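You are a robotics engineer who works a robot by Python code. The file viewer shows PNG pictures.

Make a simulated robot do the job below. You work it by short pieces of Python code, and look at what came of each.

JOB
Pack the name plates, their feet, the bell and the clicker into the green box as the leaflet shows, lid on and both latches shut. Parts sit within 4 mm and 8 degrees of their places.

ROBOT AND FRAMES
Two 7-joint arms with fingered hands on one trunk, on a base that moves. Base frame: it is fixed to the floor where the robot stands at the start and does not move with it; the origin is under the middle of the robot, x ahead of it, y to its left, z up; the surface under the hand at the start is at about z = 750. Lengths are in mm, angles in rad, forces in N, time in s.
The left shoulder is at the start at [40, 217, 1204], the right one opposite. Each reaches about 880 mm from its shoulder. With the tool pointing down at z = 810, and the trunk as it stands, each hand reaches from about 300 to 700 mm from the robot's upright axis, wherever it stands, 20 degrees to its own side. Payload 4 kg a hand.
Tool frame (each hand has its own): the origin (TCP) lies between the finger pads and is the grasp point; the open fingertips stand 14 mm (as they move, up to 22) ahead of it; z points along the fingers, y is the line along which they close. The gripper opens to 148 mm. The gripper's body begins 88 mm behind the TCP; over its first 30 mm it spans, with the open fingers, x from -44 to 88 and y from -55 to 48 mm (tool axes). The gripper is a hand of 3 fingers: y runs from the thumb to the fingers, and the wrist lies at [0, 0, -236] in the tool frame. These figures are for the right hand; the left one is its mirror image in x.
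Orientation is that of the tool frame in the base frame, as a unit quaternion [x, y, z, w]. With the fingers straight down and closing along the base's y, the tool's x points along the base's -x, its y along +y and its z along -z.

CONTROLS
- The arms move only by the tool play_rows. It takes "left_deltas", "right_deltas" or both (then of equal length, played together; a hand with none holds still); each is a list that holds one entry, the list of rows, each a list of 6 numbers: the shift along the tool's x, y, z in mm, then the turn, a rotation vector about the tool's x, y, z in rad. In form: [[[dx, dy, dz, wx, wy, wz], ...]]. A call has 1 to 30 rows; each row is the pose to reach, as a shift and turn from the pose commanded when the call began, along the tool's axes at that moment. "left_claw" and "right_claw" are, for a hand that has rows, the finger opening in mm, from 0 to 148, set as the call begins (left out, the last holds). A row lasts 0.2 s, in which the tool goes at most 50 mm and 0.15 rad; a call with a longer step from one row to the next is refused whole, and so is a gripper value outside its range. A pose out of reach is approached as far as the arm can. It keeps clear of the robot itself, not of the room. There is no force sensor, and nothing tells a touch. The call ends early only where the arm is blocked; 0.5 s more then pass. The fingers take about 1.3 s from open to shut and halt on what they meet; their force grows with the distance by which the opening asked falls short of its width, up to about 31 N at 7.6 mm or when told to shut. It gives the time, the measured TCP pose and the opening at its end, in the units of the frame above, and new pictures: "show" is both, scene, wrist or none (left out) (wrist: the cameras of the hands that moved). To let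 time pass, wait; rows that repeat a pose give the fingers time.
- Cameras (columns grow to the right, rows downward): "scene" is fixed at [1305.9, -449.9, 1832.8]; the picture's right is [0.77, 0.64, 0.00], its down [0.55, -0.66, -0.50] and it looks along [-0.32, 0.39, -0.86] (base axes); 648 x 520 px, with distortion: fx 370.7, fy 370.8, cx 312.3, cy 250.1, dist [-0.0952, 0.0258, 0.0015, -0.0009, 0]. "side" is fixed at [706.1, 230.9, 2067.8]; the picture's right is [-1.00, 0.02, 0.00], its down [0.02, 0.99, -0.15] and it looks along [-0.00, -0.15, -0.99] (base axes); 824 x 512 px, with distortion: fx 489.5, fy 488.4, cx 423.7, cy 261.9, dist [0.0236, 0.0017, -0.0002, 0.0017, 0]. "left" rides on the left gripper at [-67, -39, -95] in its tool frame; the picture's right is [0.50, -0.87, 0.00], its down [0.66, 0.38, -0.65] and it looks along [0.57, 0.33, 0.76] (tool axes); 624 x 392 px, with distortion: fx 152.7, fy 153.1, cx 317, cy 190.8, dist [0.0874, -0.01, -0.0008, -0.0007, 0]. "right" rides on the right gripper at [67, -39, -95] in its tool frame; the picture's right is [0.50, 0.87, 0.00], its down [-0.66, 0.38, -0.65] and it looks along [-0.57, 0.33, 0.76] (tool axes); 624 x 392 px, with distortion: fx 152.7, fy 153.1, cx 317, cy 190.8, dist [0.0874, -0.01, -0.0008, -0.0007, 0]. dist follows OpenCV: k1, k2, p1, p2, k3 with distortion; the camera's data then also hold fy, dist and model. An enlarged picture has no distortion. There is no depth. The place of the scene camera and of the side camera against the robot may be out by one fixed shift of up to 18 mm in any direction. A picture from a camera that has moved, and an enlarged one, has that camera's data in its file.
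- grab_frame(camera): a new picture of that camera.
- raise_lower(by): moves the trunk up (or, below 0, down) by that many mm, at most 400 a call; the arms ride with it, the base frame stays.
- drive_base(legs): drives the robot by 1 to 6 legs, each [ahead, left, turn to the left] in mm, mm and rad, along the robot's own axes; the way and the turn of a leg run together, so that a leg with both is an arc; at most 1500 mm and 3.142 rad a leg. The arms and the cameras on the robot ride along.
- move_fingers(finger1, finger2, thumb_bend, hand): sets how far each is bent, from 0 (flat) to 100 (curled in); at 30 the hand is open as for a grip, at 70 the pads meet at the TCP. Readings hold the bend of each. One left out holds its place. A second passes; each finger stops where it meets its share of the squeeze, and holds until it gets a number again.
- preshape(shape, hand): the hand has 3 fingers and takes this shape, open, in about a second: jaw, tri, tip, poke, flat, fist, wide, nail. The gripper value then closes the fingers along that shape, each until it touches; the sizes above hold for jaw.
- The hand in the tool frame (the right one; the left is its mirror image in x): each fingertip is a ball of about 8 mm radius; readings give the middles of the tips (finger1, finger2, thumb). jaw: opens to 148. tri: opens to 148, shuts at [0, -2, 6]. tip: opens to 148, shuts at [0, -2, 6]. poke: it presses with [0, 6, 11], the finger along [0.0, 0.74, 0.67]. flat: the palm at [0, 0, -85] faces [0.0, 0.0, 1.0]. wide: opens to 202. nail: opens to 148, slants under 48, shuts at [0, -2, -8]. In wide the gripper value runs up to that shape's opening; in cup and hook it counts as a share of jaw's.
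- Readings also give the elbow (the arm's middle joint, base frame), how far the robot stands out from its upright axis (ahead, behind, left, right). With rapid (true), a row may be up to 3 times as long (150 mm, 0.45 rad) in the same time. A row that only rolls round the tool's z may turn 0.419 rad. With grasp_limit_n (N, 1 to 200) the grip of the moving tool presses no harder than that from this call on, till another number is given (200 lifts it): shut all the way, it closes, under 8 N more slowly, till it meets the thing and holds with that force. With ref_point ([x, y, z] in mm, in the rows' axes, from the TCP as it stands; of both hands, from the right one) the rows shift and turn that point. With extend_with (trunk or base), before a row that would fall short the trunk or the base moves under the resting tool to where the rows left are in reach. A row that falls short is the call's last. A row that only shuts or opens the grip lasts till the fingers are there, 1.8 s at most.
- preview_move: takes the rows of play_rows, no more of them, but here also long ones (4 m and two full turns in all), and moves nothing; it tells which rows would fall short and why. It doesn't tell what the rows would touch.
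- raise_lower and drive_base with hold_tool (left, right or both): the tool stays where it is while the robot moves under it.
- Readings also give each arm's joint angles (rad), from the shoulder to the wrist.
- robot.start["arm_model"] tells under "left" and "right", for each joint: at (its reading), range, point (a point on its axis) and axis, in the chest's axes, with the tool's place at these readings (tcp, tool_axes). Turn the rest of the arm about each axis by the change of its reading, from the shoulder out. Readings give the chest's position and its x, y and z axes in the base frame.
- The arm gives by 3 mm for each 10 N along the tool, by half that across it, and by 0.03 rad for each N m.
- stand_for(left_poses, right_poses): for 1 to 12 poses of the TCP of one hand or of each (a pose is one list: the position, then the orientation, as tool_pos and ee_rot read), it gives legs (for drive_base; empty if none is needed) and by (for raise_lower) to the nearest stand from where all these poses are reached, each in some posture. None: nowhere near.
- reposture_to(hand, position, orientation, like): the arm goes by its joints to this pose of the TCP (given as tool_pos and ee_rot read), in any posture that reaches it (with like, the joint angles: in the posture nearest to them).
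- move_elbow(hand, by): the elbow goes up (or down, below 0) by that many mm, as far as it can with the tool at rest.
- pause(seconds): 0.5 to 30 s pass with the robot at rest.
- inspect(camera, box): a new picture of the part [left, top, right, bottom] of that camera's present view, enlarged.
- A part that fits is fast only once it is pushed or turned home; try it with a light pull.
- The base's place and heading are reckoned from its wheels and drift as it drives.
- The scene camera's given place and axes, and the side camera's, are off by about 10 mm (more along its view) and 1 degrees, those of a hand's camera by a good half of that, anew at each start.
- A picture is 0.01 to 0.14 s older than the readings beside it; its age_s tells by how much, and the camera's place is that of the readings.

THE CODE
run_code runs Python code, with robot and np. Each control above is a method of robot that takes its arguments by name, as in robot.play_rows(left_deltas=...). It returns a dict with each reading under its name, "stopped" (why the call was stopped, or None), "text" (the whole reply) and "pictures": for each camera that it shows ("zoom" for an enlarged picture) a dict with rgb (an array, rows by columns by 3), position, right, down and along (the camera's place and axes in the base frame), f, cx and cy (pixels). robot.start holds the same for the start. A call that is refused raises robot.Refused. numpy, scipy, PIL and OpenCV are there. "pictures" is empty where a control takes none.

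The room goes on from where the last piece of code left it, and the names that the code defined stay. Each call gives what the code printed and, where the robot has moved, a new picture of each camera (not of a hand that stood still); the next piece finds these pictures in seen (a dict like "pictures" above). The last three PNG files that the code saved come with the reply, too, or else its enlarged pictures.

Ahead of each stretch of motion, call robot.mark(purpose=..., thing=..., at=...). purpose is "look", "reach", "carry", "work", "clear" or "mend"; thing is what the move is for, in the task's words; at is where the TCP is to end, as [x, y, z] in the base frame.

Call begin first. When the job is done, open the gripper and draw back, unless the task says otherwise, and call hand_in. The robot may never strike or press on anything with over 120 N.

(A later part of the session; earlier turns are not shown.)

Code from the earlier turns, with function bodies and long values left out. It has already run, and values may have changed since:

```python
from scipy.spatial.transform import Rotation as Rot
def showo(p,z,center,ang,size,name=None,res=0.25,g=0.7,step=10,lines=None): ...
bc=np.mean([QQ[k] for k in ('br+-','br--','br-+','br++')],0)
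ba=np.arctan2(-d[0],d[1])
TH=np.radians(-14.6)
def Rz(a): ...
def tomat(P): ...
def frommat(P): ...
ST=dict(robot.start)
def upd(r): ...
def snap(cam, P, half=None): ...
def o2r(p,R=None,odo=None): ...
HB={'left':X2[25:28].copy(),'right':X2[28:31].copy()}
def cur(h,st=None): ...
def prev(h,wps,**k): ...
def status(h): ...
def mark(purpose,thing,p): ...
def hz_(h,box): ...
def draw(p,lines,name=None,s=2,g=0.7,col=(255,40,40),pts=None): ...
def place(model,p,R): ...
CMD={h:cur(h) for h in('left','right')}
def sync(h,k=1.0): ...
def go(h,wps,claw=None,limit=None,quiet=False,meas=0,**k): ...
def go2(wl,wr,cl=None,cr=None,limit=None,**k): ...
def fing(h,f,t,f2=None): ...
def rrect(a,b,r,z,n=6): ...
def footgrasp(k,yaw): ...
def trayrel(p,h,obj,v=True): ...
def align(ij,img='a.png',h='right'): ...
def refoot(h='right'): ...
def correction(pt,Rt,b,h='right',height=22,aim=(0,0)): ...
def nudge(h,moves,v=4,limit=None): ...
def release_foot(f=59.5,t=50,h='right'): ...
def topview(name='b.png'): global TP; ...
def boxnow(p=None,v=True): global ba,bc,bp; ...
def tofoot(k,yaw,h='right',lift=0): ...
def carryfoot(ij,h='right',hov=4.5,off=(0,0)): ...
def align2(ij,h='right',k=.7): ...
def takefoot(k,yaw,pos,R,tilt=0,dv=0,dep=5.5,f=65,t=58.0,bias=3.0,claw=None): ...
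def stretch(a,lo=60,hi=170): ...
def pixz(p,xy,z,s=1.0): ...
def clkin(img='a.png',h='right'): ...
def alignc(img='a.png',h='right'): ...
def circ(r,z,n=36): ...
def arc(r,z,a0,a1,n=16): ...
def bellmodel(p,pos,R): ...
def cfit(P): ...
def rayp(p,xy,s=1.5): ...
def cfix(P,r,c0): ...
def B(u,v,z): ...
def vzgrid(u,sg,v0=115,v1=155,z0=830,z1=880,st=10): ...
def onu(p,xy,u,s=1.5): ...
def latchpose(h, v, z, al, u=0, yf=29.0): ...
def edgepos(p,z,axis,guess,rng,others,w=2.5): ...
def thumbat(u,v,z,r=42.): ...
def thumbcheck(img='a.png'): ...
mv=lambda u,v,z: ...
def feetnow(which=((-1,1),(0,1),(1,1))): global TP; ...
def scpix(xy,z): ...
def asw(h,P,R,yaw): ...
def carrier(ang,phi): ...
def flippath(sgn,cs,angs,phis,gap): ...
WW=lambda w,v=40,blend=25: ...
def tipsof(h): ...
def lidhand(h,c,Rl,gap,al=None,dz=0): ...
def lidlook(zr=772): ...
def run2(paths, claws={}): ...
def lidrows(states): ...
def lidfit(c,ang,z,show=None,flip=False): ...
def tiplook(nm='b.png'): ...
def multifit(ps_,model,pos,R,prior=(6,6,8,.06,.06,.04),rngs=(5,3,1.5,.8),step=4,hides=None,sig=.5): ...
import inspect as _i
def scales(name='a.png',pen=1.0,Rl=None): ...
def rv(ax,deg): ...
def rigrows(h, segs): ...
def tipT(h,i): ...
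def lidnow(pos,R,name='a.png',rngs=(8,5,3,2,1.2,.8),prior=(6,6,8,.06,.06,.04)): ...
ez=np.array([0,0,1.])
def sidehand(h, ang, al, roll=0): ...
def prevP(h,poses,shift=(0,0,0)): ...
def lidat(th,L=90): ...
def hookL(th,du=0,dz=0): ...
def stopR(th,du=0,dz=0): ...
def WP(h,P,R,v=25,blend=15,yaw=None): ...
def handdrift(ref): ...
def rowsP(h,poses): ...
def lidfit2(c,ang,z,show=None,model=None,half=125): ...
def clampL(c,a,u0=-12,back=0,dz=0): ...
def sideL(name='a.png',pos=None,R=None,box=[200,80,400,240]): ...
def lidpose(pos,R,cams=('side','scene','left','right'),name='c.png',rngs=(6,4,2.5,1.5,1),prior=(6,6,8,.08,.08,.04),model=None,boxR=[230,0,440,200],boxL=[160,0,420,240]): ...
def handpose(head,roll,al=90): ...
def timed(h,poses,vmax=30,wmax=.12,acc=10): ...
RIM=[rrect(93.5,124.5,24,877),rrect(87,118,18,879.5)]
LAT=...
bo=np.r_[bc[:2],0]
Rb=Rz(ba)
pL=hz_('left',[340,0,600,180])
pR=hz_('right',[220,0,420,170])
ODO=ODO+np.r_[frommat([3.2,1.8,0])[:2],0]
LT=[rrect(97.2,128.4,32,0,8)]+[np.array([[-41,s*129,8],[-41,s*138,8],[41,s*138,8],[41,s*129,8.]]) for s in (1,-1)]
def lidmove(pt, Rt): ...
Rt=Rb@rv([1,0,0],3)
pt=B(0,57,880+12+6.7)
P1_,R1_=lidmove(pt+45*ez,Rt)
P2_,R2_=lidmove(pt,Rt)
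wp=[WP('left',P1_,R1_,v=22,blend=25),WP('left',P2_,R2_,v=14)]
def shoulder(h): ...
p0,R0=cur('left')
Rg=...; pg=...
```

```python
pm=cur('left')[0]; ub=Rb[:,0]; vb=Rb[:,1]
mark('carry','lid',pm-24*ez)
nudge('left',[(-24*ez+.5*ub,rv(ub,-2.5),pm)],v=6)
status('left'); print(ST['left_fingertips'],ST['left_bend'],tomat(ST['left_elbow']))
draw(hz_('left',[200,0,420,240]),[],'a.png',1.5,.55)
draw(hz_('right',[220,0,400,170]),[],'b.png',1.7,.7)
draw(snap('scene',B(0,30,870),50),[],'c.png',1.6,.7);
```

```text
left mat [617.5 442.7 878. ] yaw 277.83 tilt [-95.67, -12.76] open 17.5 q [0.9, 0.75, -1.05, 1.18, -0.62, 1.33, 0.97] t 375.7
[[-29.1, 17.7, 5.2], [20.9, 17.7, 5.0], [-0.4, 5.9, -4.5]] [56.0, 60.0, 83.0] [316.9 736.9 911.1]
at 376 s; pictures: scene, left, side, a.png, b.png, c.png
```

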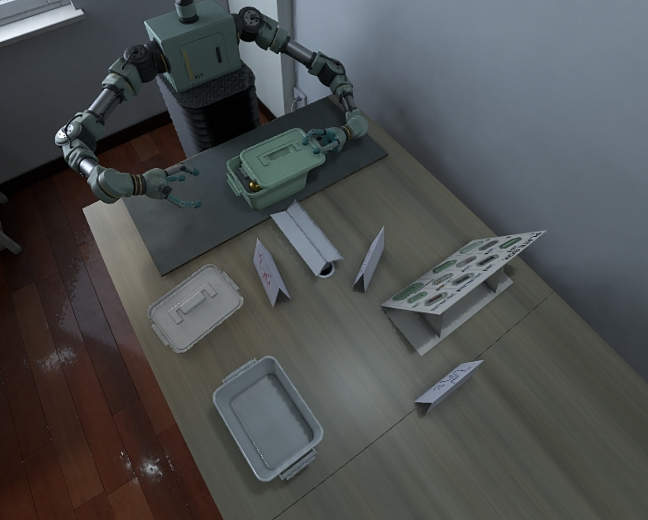

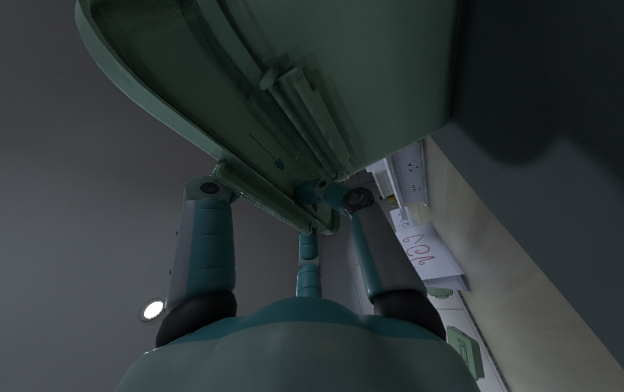

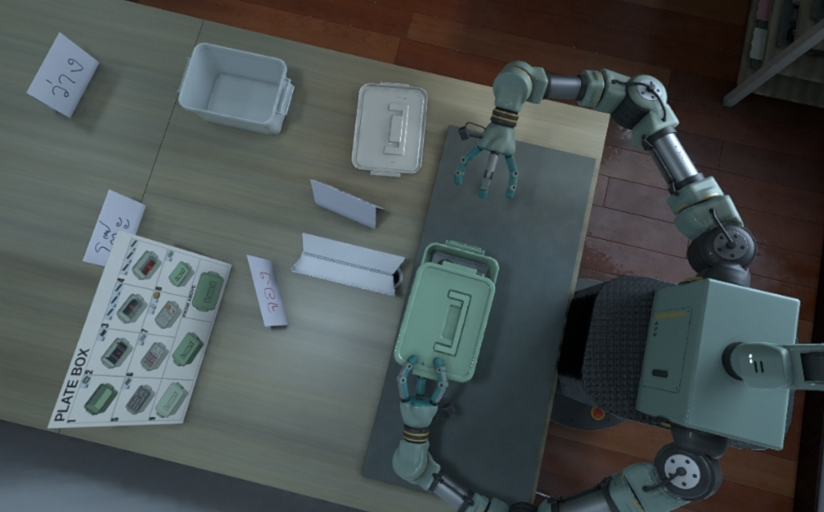

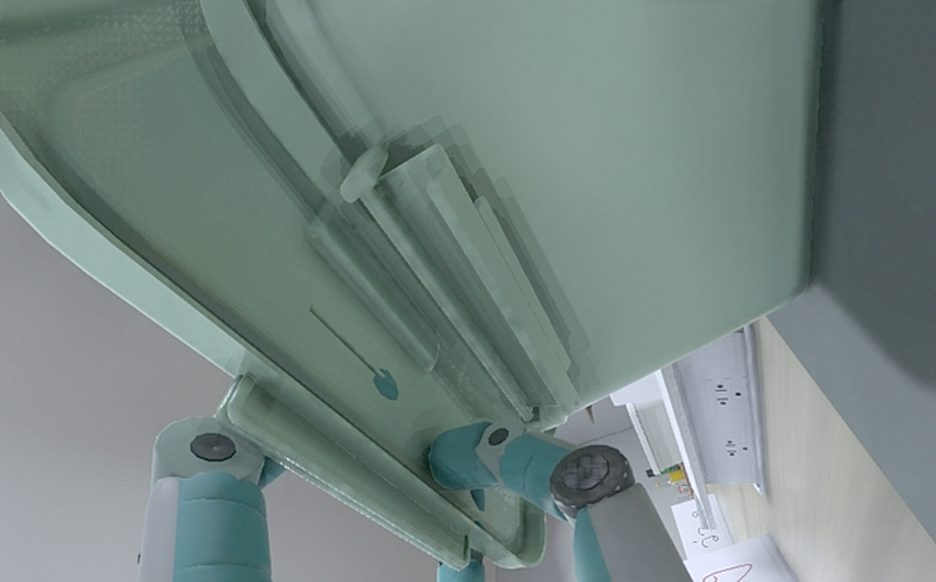

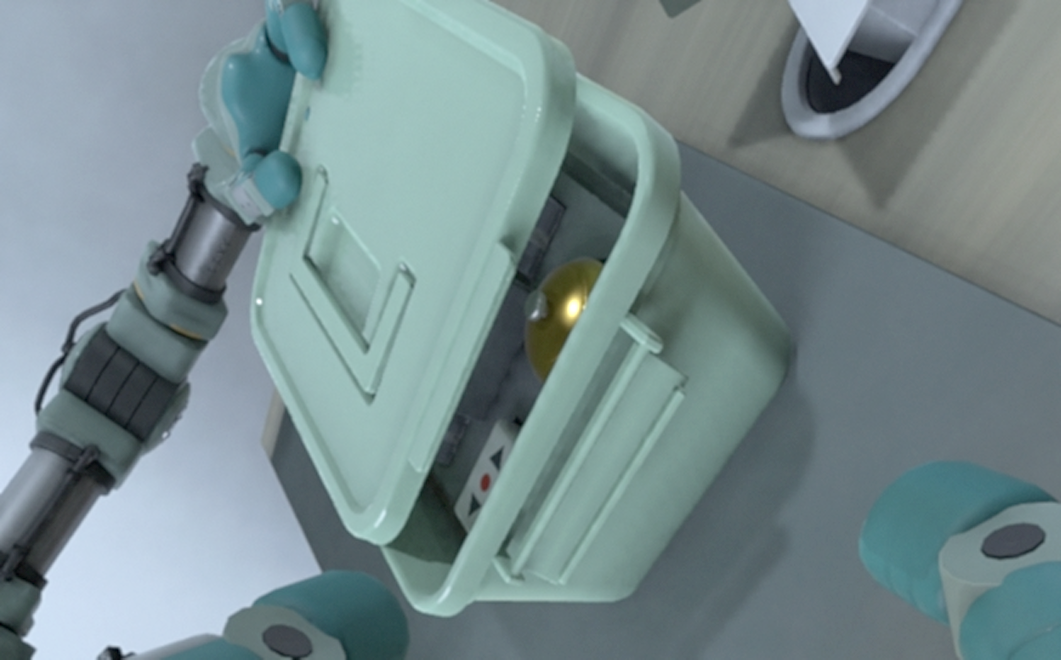

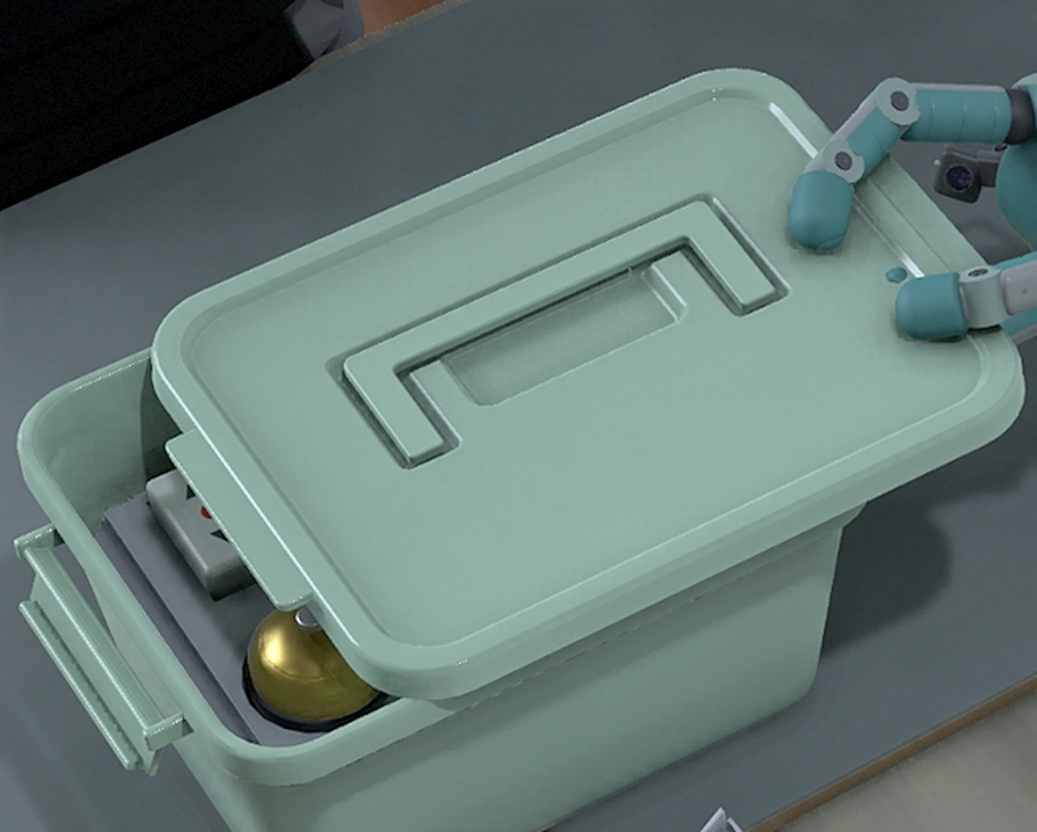

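```python
mark('clear','lid',cur('left')[0])
fing('left',43,67.5)
print(((tipsof('left')-bo)@Rb).round(1).tolist())
draw(hz_('left',[200,0,420,240]),[],'a.png',1.5,.55)
draw(hz_('right',[220,0,400,170]),[],'b.png',1.7,.7)
showo(snap('side',B(0,25,880),125),886,B(0,25,886),ba,(230,380),'c.png',res=.3,lines=[rrect(93.5,124.5,28,0)[:,:2]-[0,25]])
```

```text
open 51.1 bend [43.0, 43.0, 67.0] tips [[-51.2, 28.8, 5.0], [51.2, 28.9, 6.1], [-0.2, -14.2, 6.2]]
[[-21.8, 150.3, 907.7], [79.4, 165.9, 907.2], [29.2, 152.7, 864.7]]
at 377 s; pictures: scene, left, side, a.png, b.png, c.png
```

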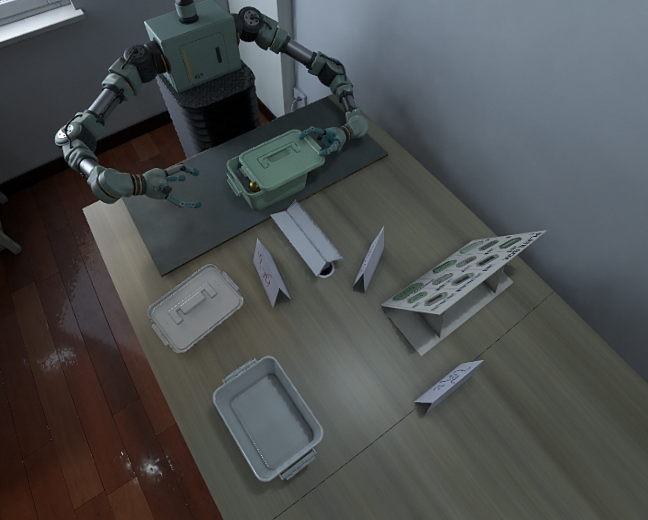

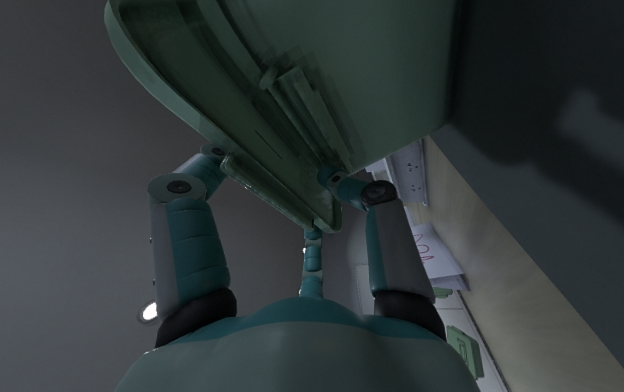

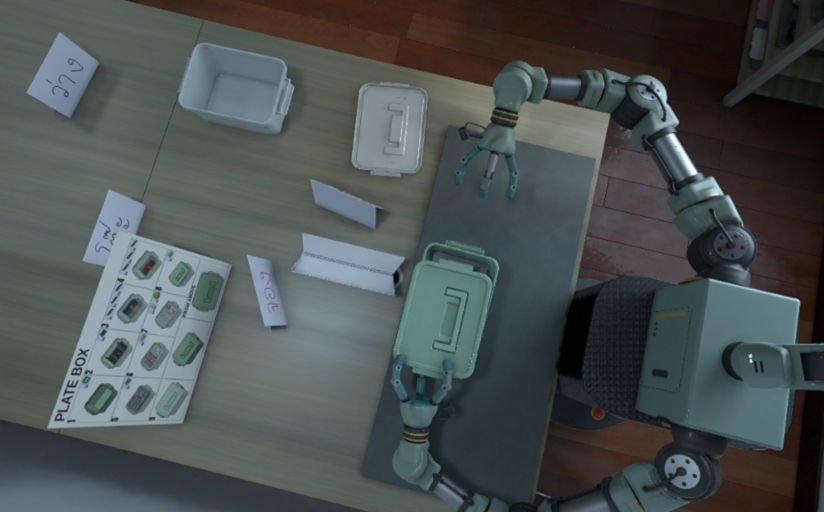

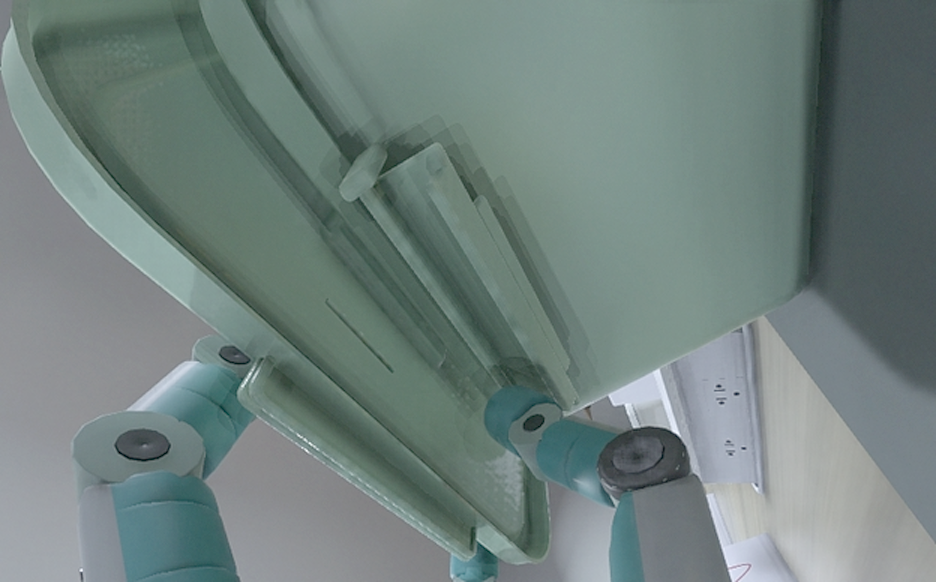

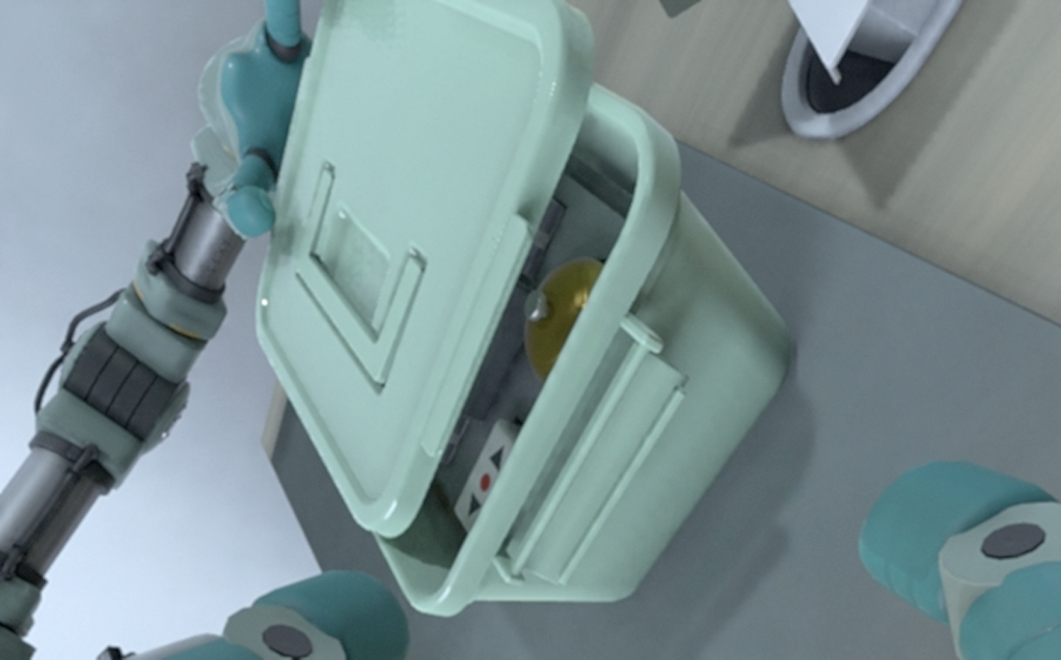

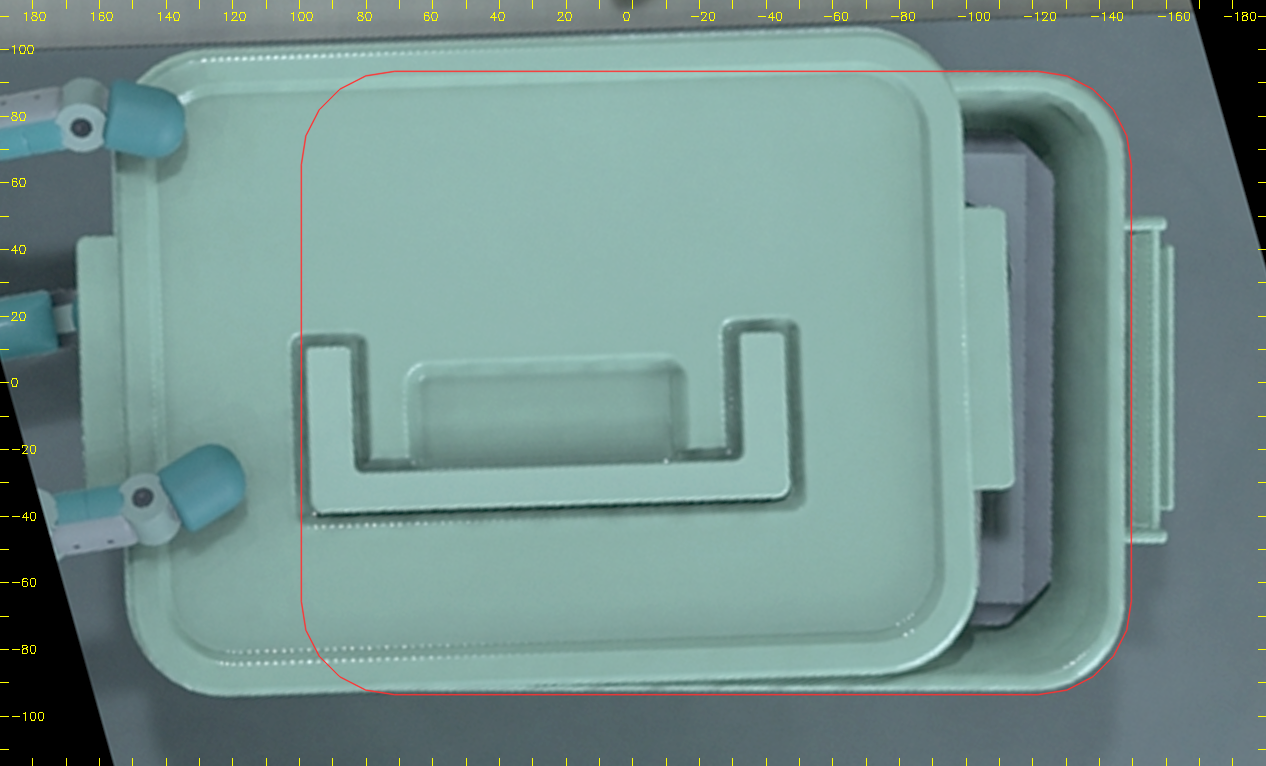

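```python
RIM=[rrect(93.5,124.5,28,877,8),rrect(87,118,22,879.5,8)]
LAT=[np.array([[-44.5,s*137.7,843.5],[44.5,s*137.7,843.5]]) for s in (1,-1)]+[np.array([[q*49.5,s*125,870],[q*49.5,s*138,870],[q*49.5,s*138,862]]) for s in (1,-1) for q in (1,-1)]
Rg=Rb@rv([0,0,1],1.85)@rv([1,0,0],-1.2); pg=B(6.2,51.9,877.5)
pR=hz_('right',[220,0,400,170]); draw(pR,place(RIM+LAT,bo,Rb)+place(LT,pg,Rg),'a.png',1.9,.7)
pL=hz_('left',[200,0,420,240]); draw(pL,place(RIM+LAT,bo,Rb)+place(LT,pg,Rg),'b.png',1.9,.55)
draw(snap('scene',B(0,30,870),50),place(RIM+LAT,bo,Rb)+place(LT,pg,Rg),'c.png',1.9,.7);
print(ST['right_fingertips'])
```

```text
[[60.0, 32.7, 7.2], [-63.2, 35.9, 6.9], [-0.1, -36.4, 5.8]]
at 377 s; pictures: a.png, b.png, c.png
```

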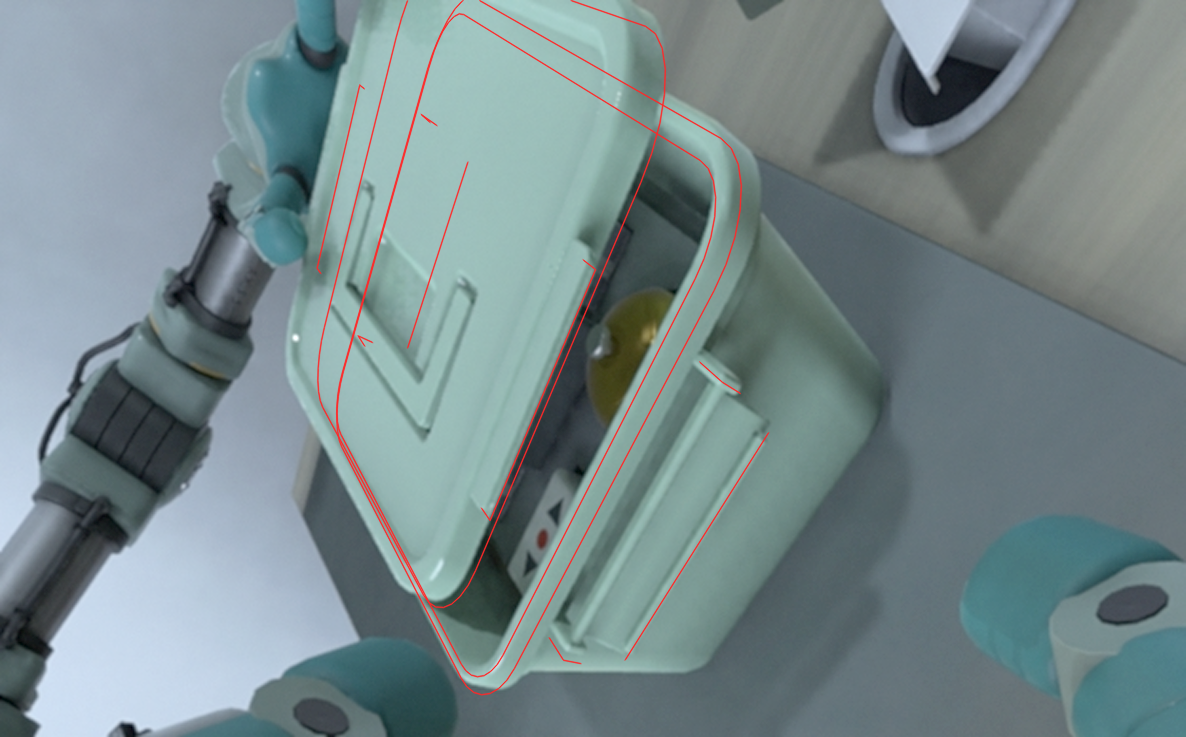

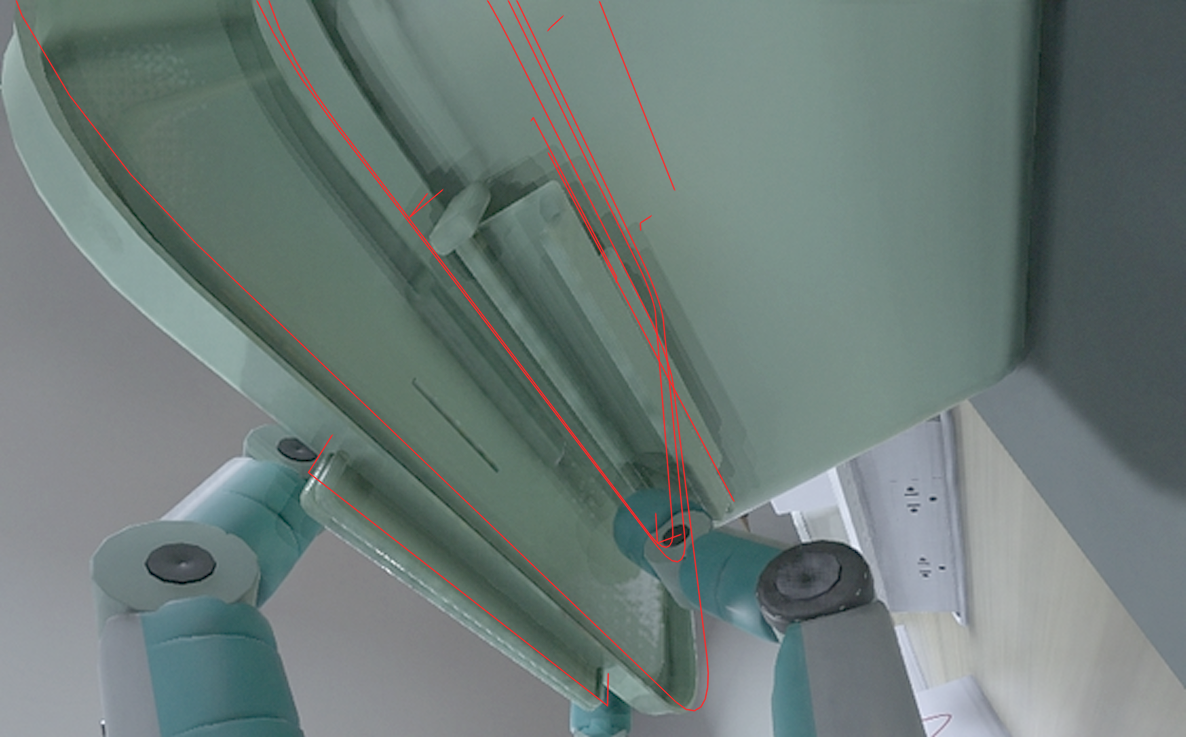

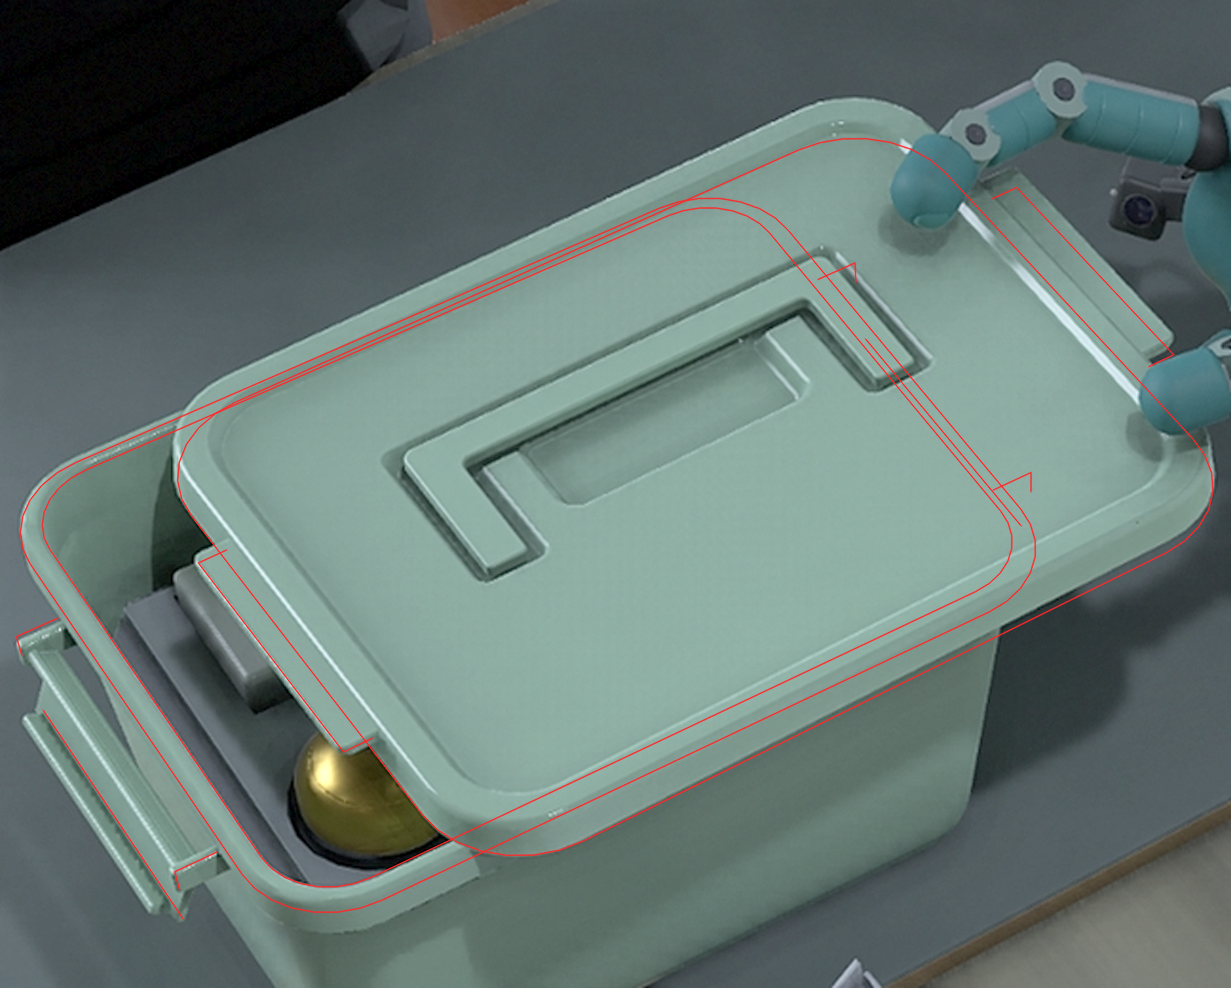

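```python
d_=-2.2*ub; HB['right']=HB['right']+d_; CMD['right']=(CMD['right'][0]+d_,CMD['right'][1])
def rF1(u,v,z,al=55,roll=12):
    R=sidehand('right',ba,al,roll); return B(u,v,z)-R@tipT('right',0),R
PL,RLh=CMD['left']
wl=[WP('left',PL+42*vb-1*ez-4*ub,RLh,v=14,blend=10),WP('left',PL+60*vb-12*ub,rv(ub,6)@RLh,v=14)]
wr=[WP('right',*rF1(119,-40,925),v=30,blend=30),WP('right',*rF1(119,17,900),v=18)]
prev('right',wr+[WP('right',*rF1(119,17,884)),WP('right',*rF1(105,17,884))])
mark('reach','lid',wr[-1]['w'])
go2(wl,wr)
print({h:((tipsof(h)-bo)@Rb).round(1).tolist() for h in ('left','right')},tomat(ST['right_elbow']))
showo(snap('side',B(0,25,880),125),886,B(0,25,886),ba,(270,420),'c.png',res=.33,lines=[rrect(93.5,124.5,28,0)[:,:2]-[0,25]])
draw(snap('scene',B(60,0,880),35),[],'b.png',1.5,.7,pts=tipsof('right'));
```

```text
14 rows: every row is in reach
right fingertips at the last pose, as now bent (base frame): [[740.0, 105.0, 884.0], [624.0, 138.0, 907.0], [707.0, 156.0, 952.0]]
left mat [606.6 503.7 880.5] yaw 276.89 tilt [-90.07, -11.89] open 51.1 q [0.94, 0.87, -1.08, 1.18, -0.69, 1.42, 0.96] t 380.8
  rows 13 err [0.1 1.3 2.6] [0.04, -0.21, 0.05]
right mat [650.9 310.2 942.3] yaw 261.99 tilt [55.17, 6.03] open 76.3 q [1.46, 0.37, -1.29, 1.05, -1.35, 1.46, -1.3] t 380.8
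  rows 13 err [-0.7 -0.6 -0.4] [0.26, -0.38, 0.01]
{'left': [[-33.8, 208.6, 909.7], [65.7, 223.4, 909.8], [16.0, 214.7, 866.4]], 'right': [[118.6, 16.2, 899.9], [-2.6, 14.0, 922.5], [71.3, 55.0, 968.1]]} [ 424.7  -30.  1046.9]
at 381 s; pictures: scene, right, left, side, c.png, b.png
```

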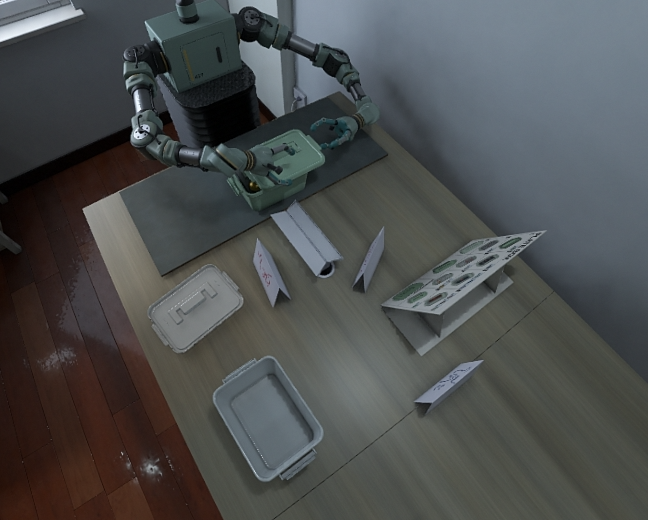

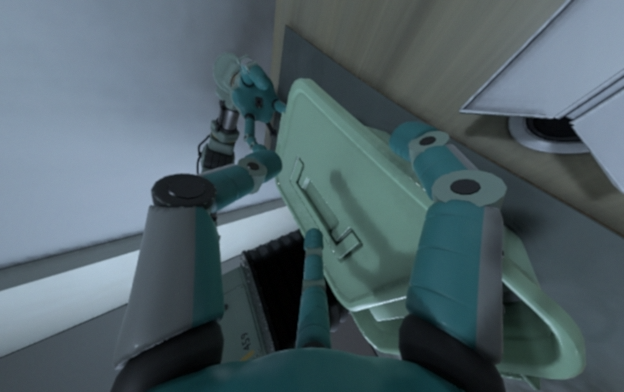

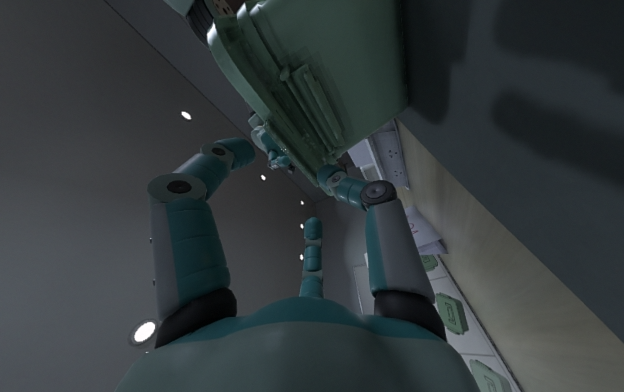

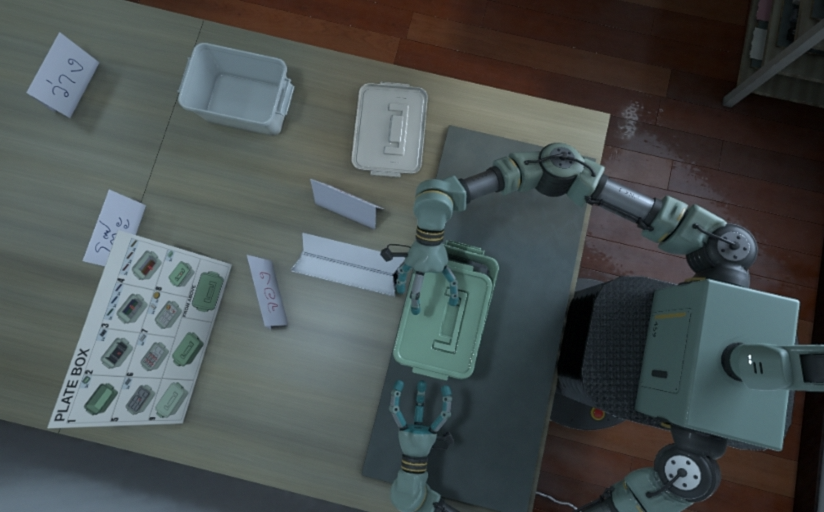

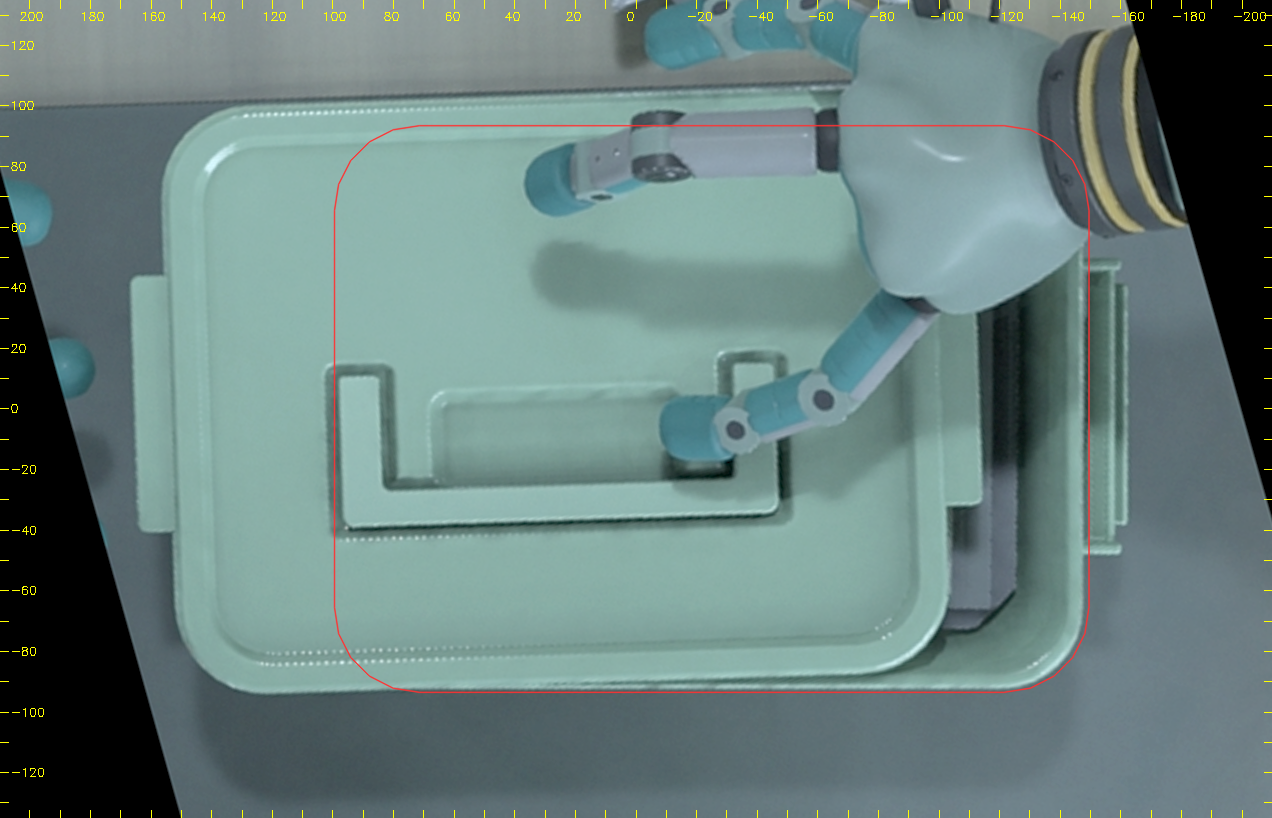

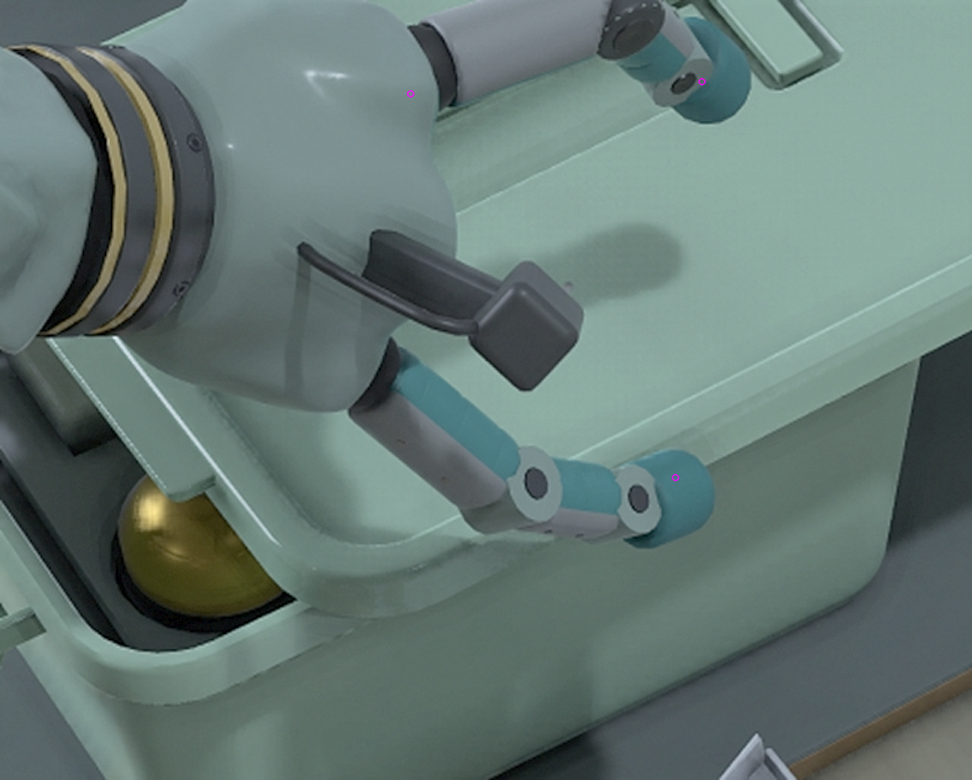

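```python
d_=-2.4*ub; HB['left']=HB['left']+d_; CMD['left']=(CMD['left'][0]+d_,CMD['left'][1])
def lmid(v,z,u=0,al=55,yf=32.3):
    R=handpose(np.degrees(ba-TH),180,al); return B(u,v,z)-R@[0,yf,6],R
PR,RRh=CMD['right']
wl=[WP('left',*lmid(202,888,1),v=25)]
wr=[WP('right',PR-12.5*ez-2*ub,RRh,v=7,blend=3),WP('right',PR-12.5*ez-14.5*ub,RRh,v=4)]
prev('left',wl+[WP('left',*lmid(136,888))])
mark('work','lid',wr[-1]['w'])
go2(wl,wr,cl=107)
print({h:((tipsof(h)-bo)@Rb).round(1).tolist() for h in ('left','right')},tomat(ST['left_elbow']))
def topL(name='c.png',z=886,v0=25): showo(snap('side',B(0,v0,880),135),z,B(0,v0,z),ba,(270,420),name,res=.33,lines=[rrect(93.5,124.5,28,0)[:,:2]-[0,v0]])
topL()
draw(snap('scene',B(0,30,880),55),[],'b.png',1.5,.7);
```

```text
12 rows: every row is in reach
left fingertips at the last pose, as now bent (base frame): [[627.0, 268.0, 886.0], [723.0, 238.0, 886.0], [682.0, 276.0, 850.0]]
left mat [591.9 508.7 866. ] yaw 268.2 tilt [-55.01, 1.64] open 103.3 q [1.34, 0.9, -1.41, 1.31, -1.18, 1.46, 1.32] t 383.5
  rows 10 err [-0.8  0.1  1.1] [0.21, -0.12, -0.26]
right mat [636.  309.9 928.9] yaw 261.99 tilt [55.17, 6.03] open 76.0 q [1.42, 0.41, -1.29, 1.16, -1.36, 1.4, -1.24] t 383.5
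  rows 10 err [-1.  -1.3 -1.2] [0.19, -0.28, 0.01]
{'left': [[-52.4, 203.6, 887.4], [53.0, 203.1, 888.6], [0.2, 254.9, 812.7]], 'right': [[103.6, 15.4, 886.5], [-17.5, 13.2, 909.1], [56.4, 54.2, 954.7]]} [ 329.3  777.7 1025.4]
at 384 s; pictures: scene, right, left, side, c.png, b.png
```

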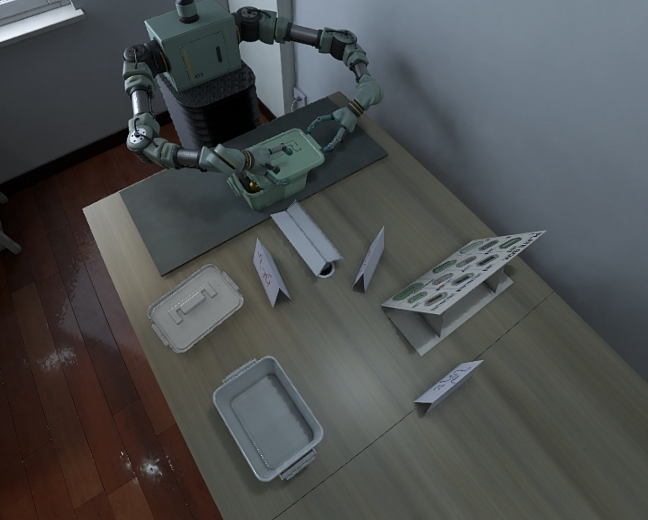

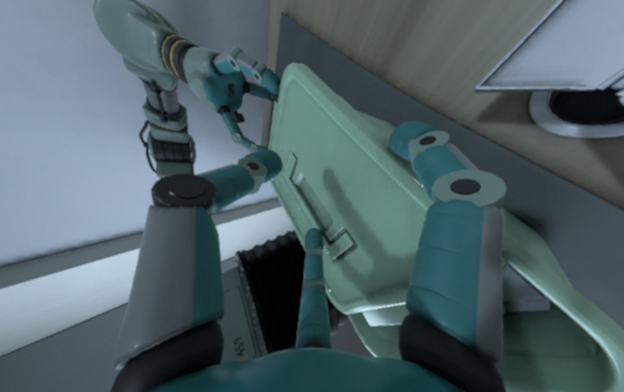

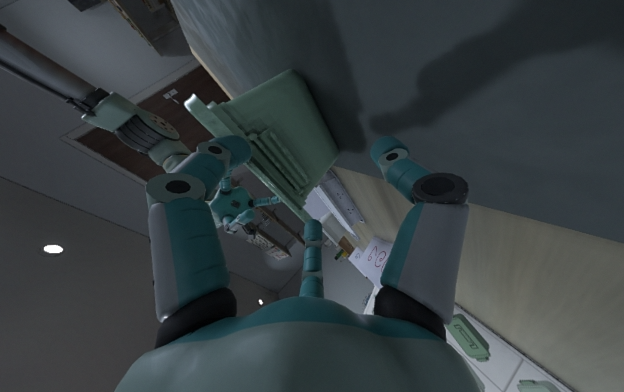

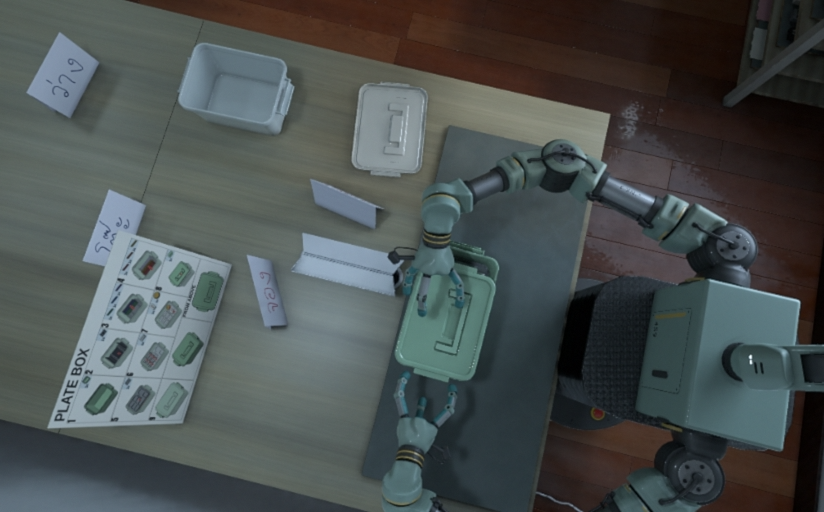

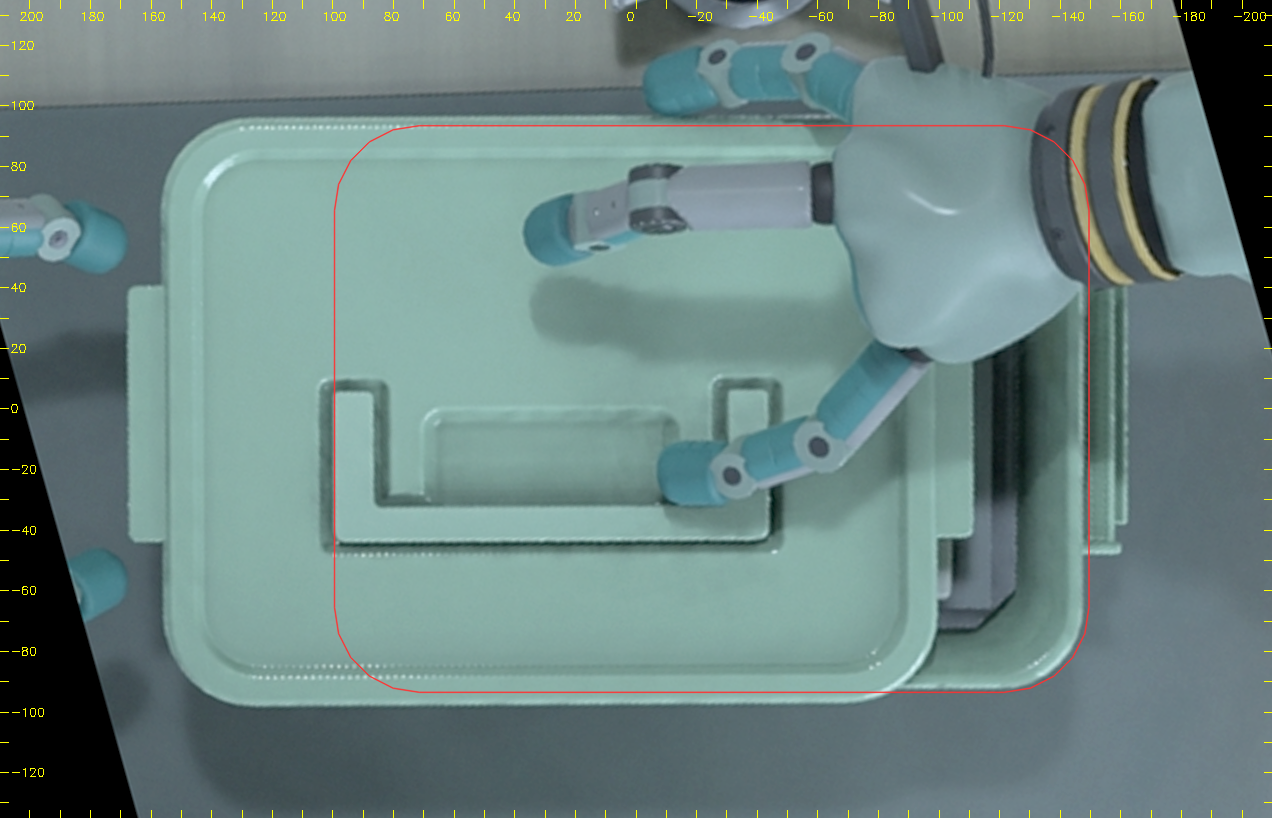

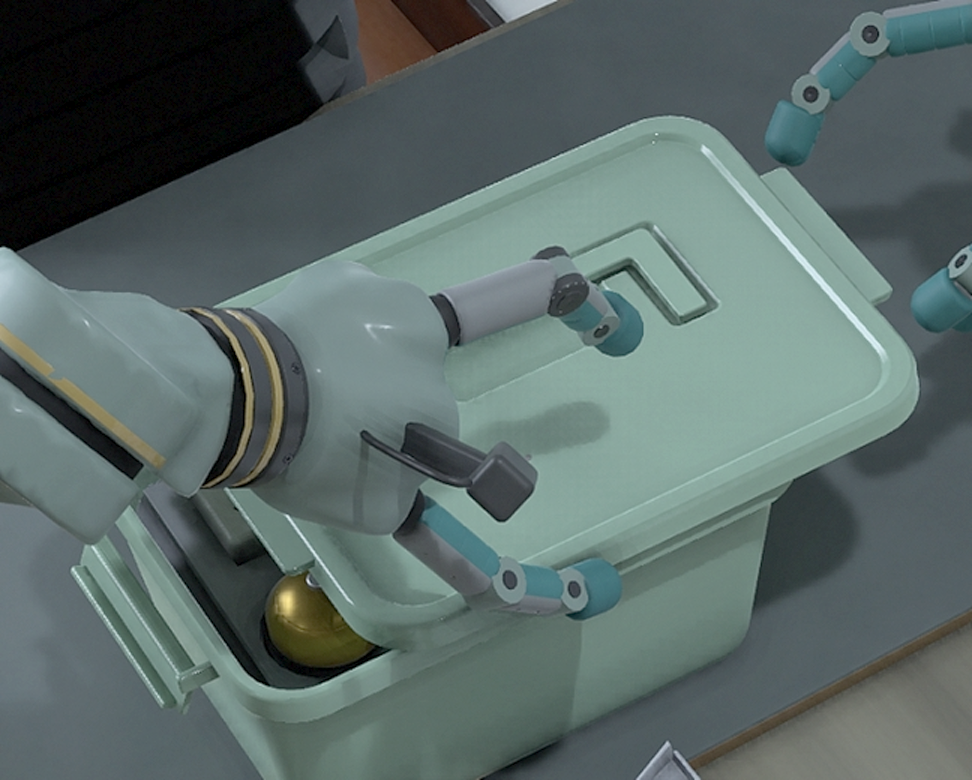

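```python
def rmid(v,z,u=0,al=90,yf=13.):
    R=sidehand('right',ba,al); return B(u,-v,z)-R@[0,yf,6],R
PR,RRh=CMD['right']; PL,RLh=CMD['left']
wr=[WP('right',PR+5*ub+28*ez,RRh,v=14,blend=14),WP('right',*rmid(170,945,10,65,36),v=32,blend=30),WP('right',*rmid(215,880,0,82,36),v=25)]
wl=[WP('left',PL-9*vb-4*ez-.5*ub,RLh,v=5,blend=3),WP('left',PL-65.5*vb-4*ez,RLh,v=5.5)]
prev('right',wr)
mark('work','lid',wl[-1]['w'])
go2(wl,wr)
print({h:((tipsof(h)-bo)@Rb).round(1).tolist() for h in ('left','right')},tomat(ST['left_elbow']),tomat(ST['right_elbow']))
topL(v0=0)
draw(snap('scene',B(0,0,870),50),[],'b.png',1.6,.7)
draw(hz_('right',[260,20,440,200]),[],'a.png',1.7,.7);
```

```text
13 rows: every row is in reach
right fingertips at the last pose, as now bent (base frame): [[630.0, -102.0, 883.0], [512.0, -67.0, 880.0], [575.0, -76.0, 952.0]]
left mat [590.1 443.5 861.2] yaw 268.2 tilt [-55.0, 1.52] open 106.4 q [1.32, 0.83, -1.4, 1.42, -1.2, 1.29, 1.51] t 387.5
  rows 13 err [-0.1  0.3 -0. ] [0.16, -0.11, -0.32]
right mat [577.3  68.1 917.2] yaw 267.84 tilt [81.9, -3.07] open 76.0 q [1.0, 0.94, -1.0, 1.26, -0.94, 1.56, -2.0] t 387.5
  rows 13 err [1.  0.5 0.7] [-0.16, -0.1, -0.18]
{'left': [[-51.9, 138.3, 882.5], [53.5, 137.9, 883.9], [0.8, 189.7, 807.9]], 'right': [[61.0, -213.0, 883.8], [-62.2, -213.4, 880.7], [0.9, -204.5, 952.4]]} [ 345.7  758.9 1015.7] [ 283.1 -205.4  969.3]
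at 388 s; pictures: scene, right, left, side, c.png, b.png, a.png
```

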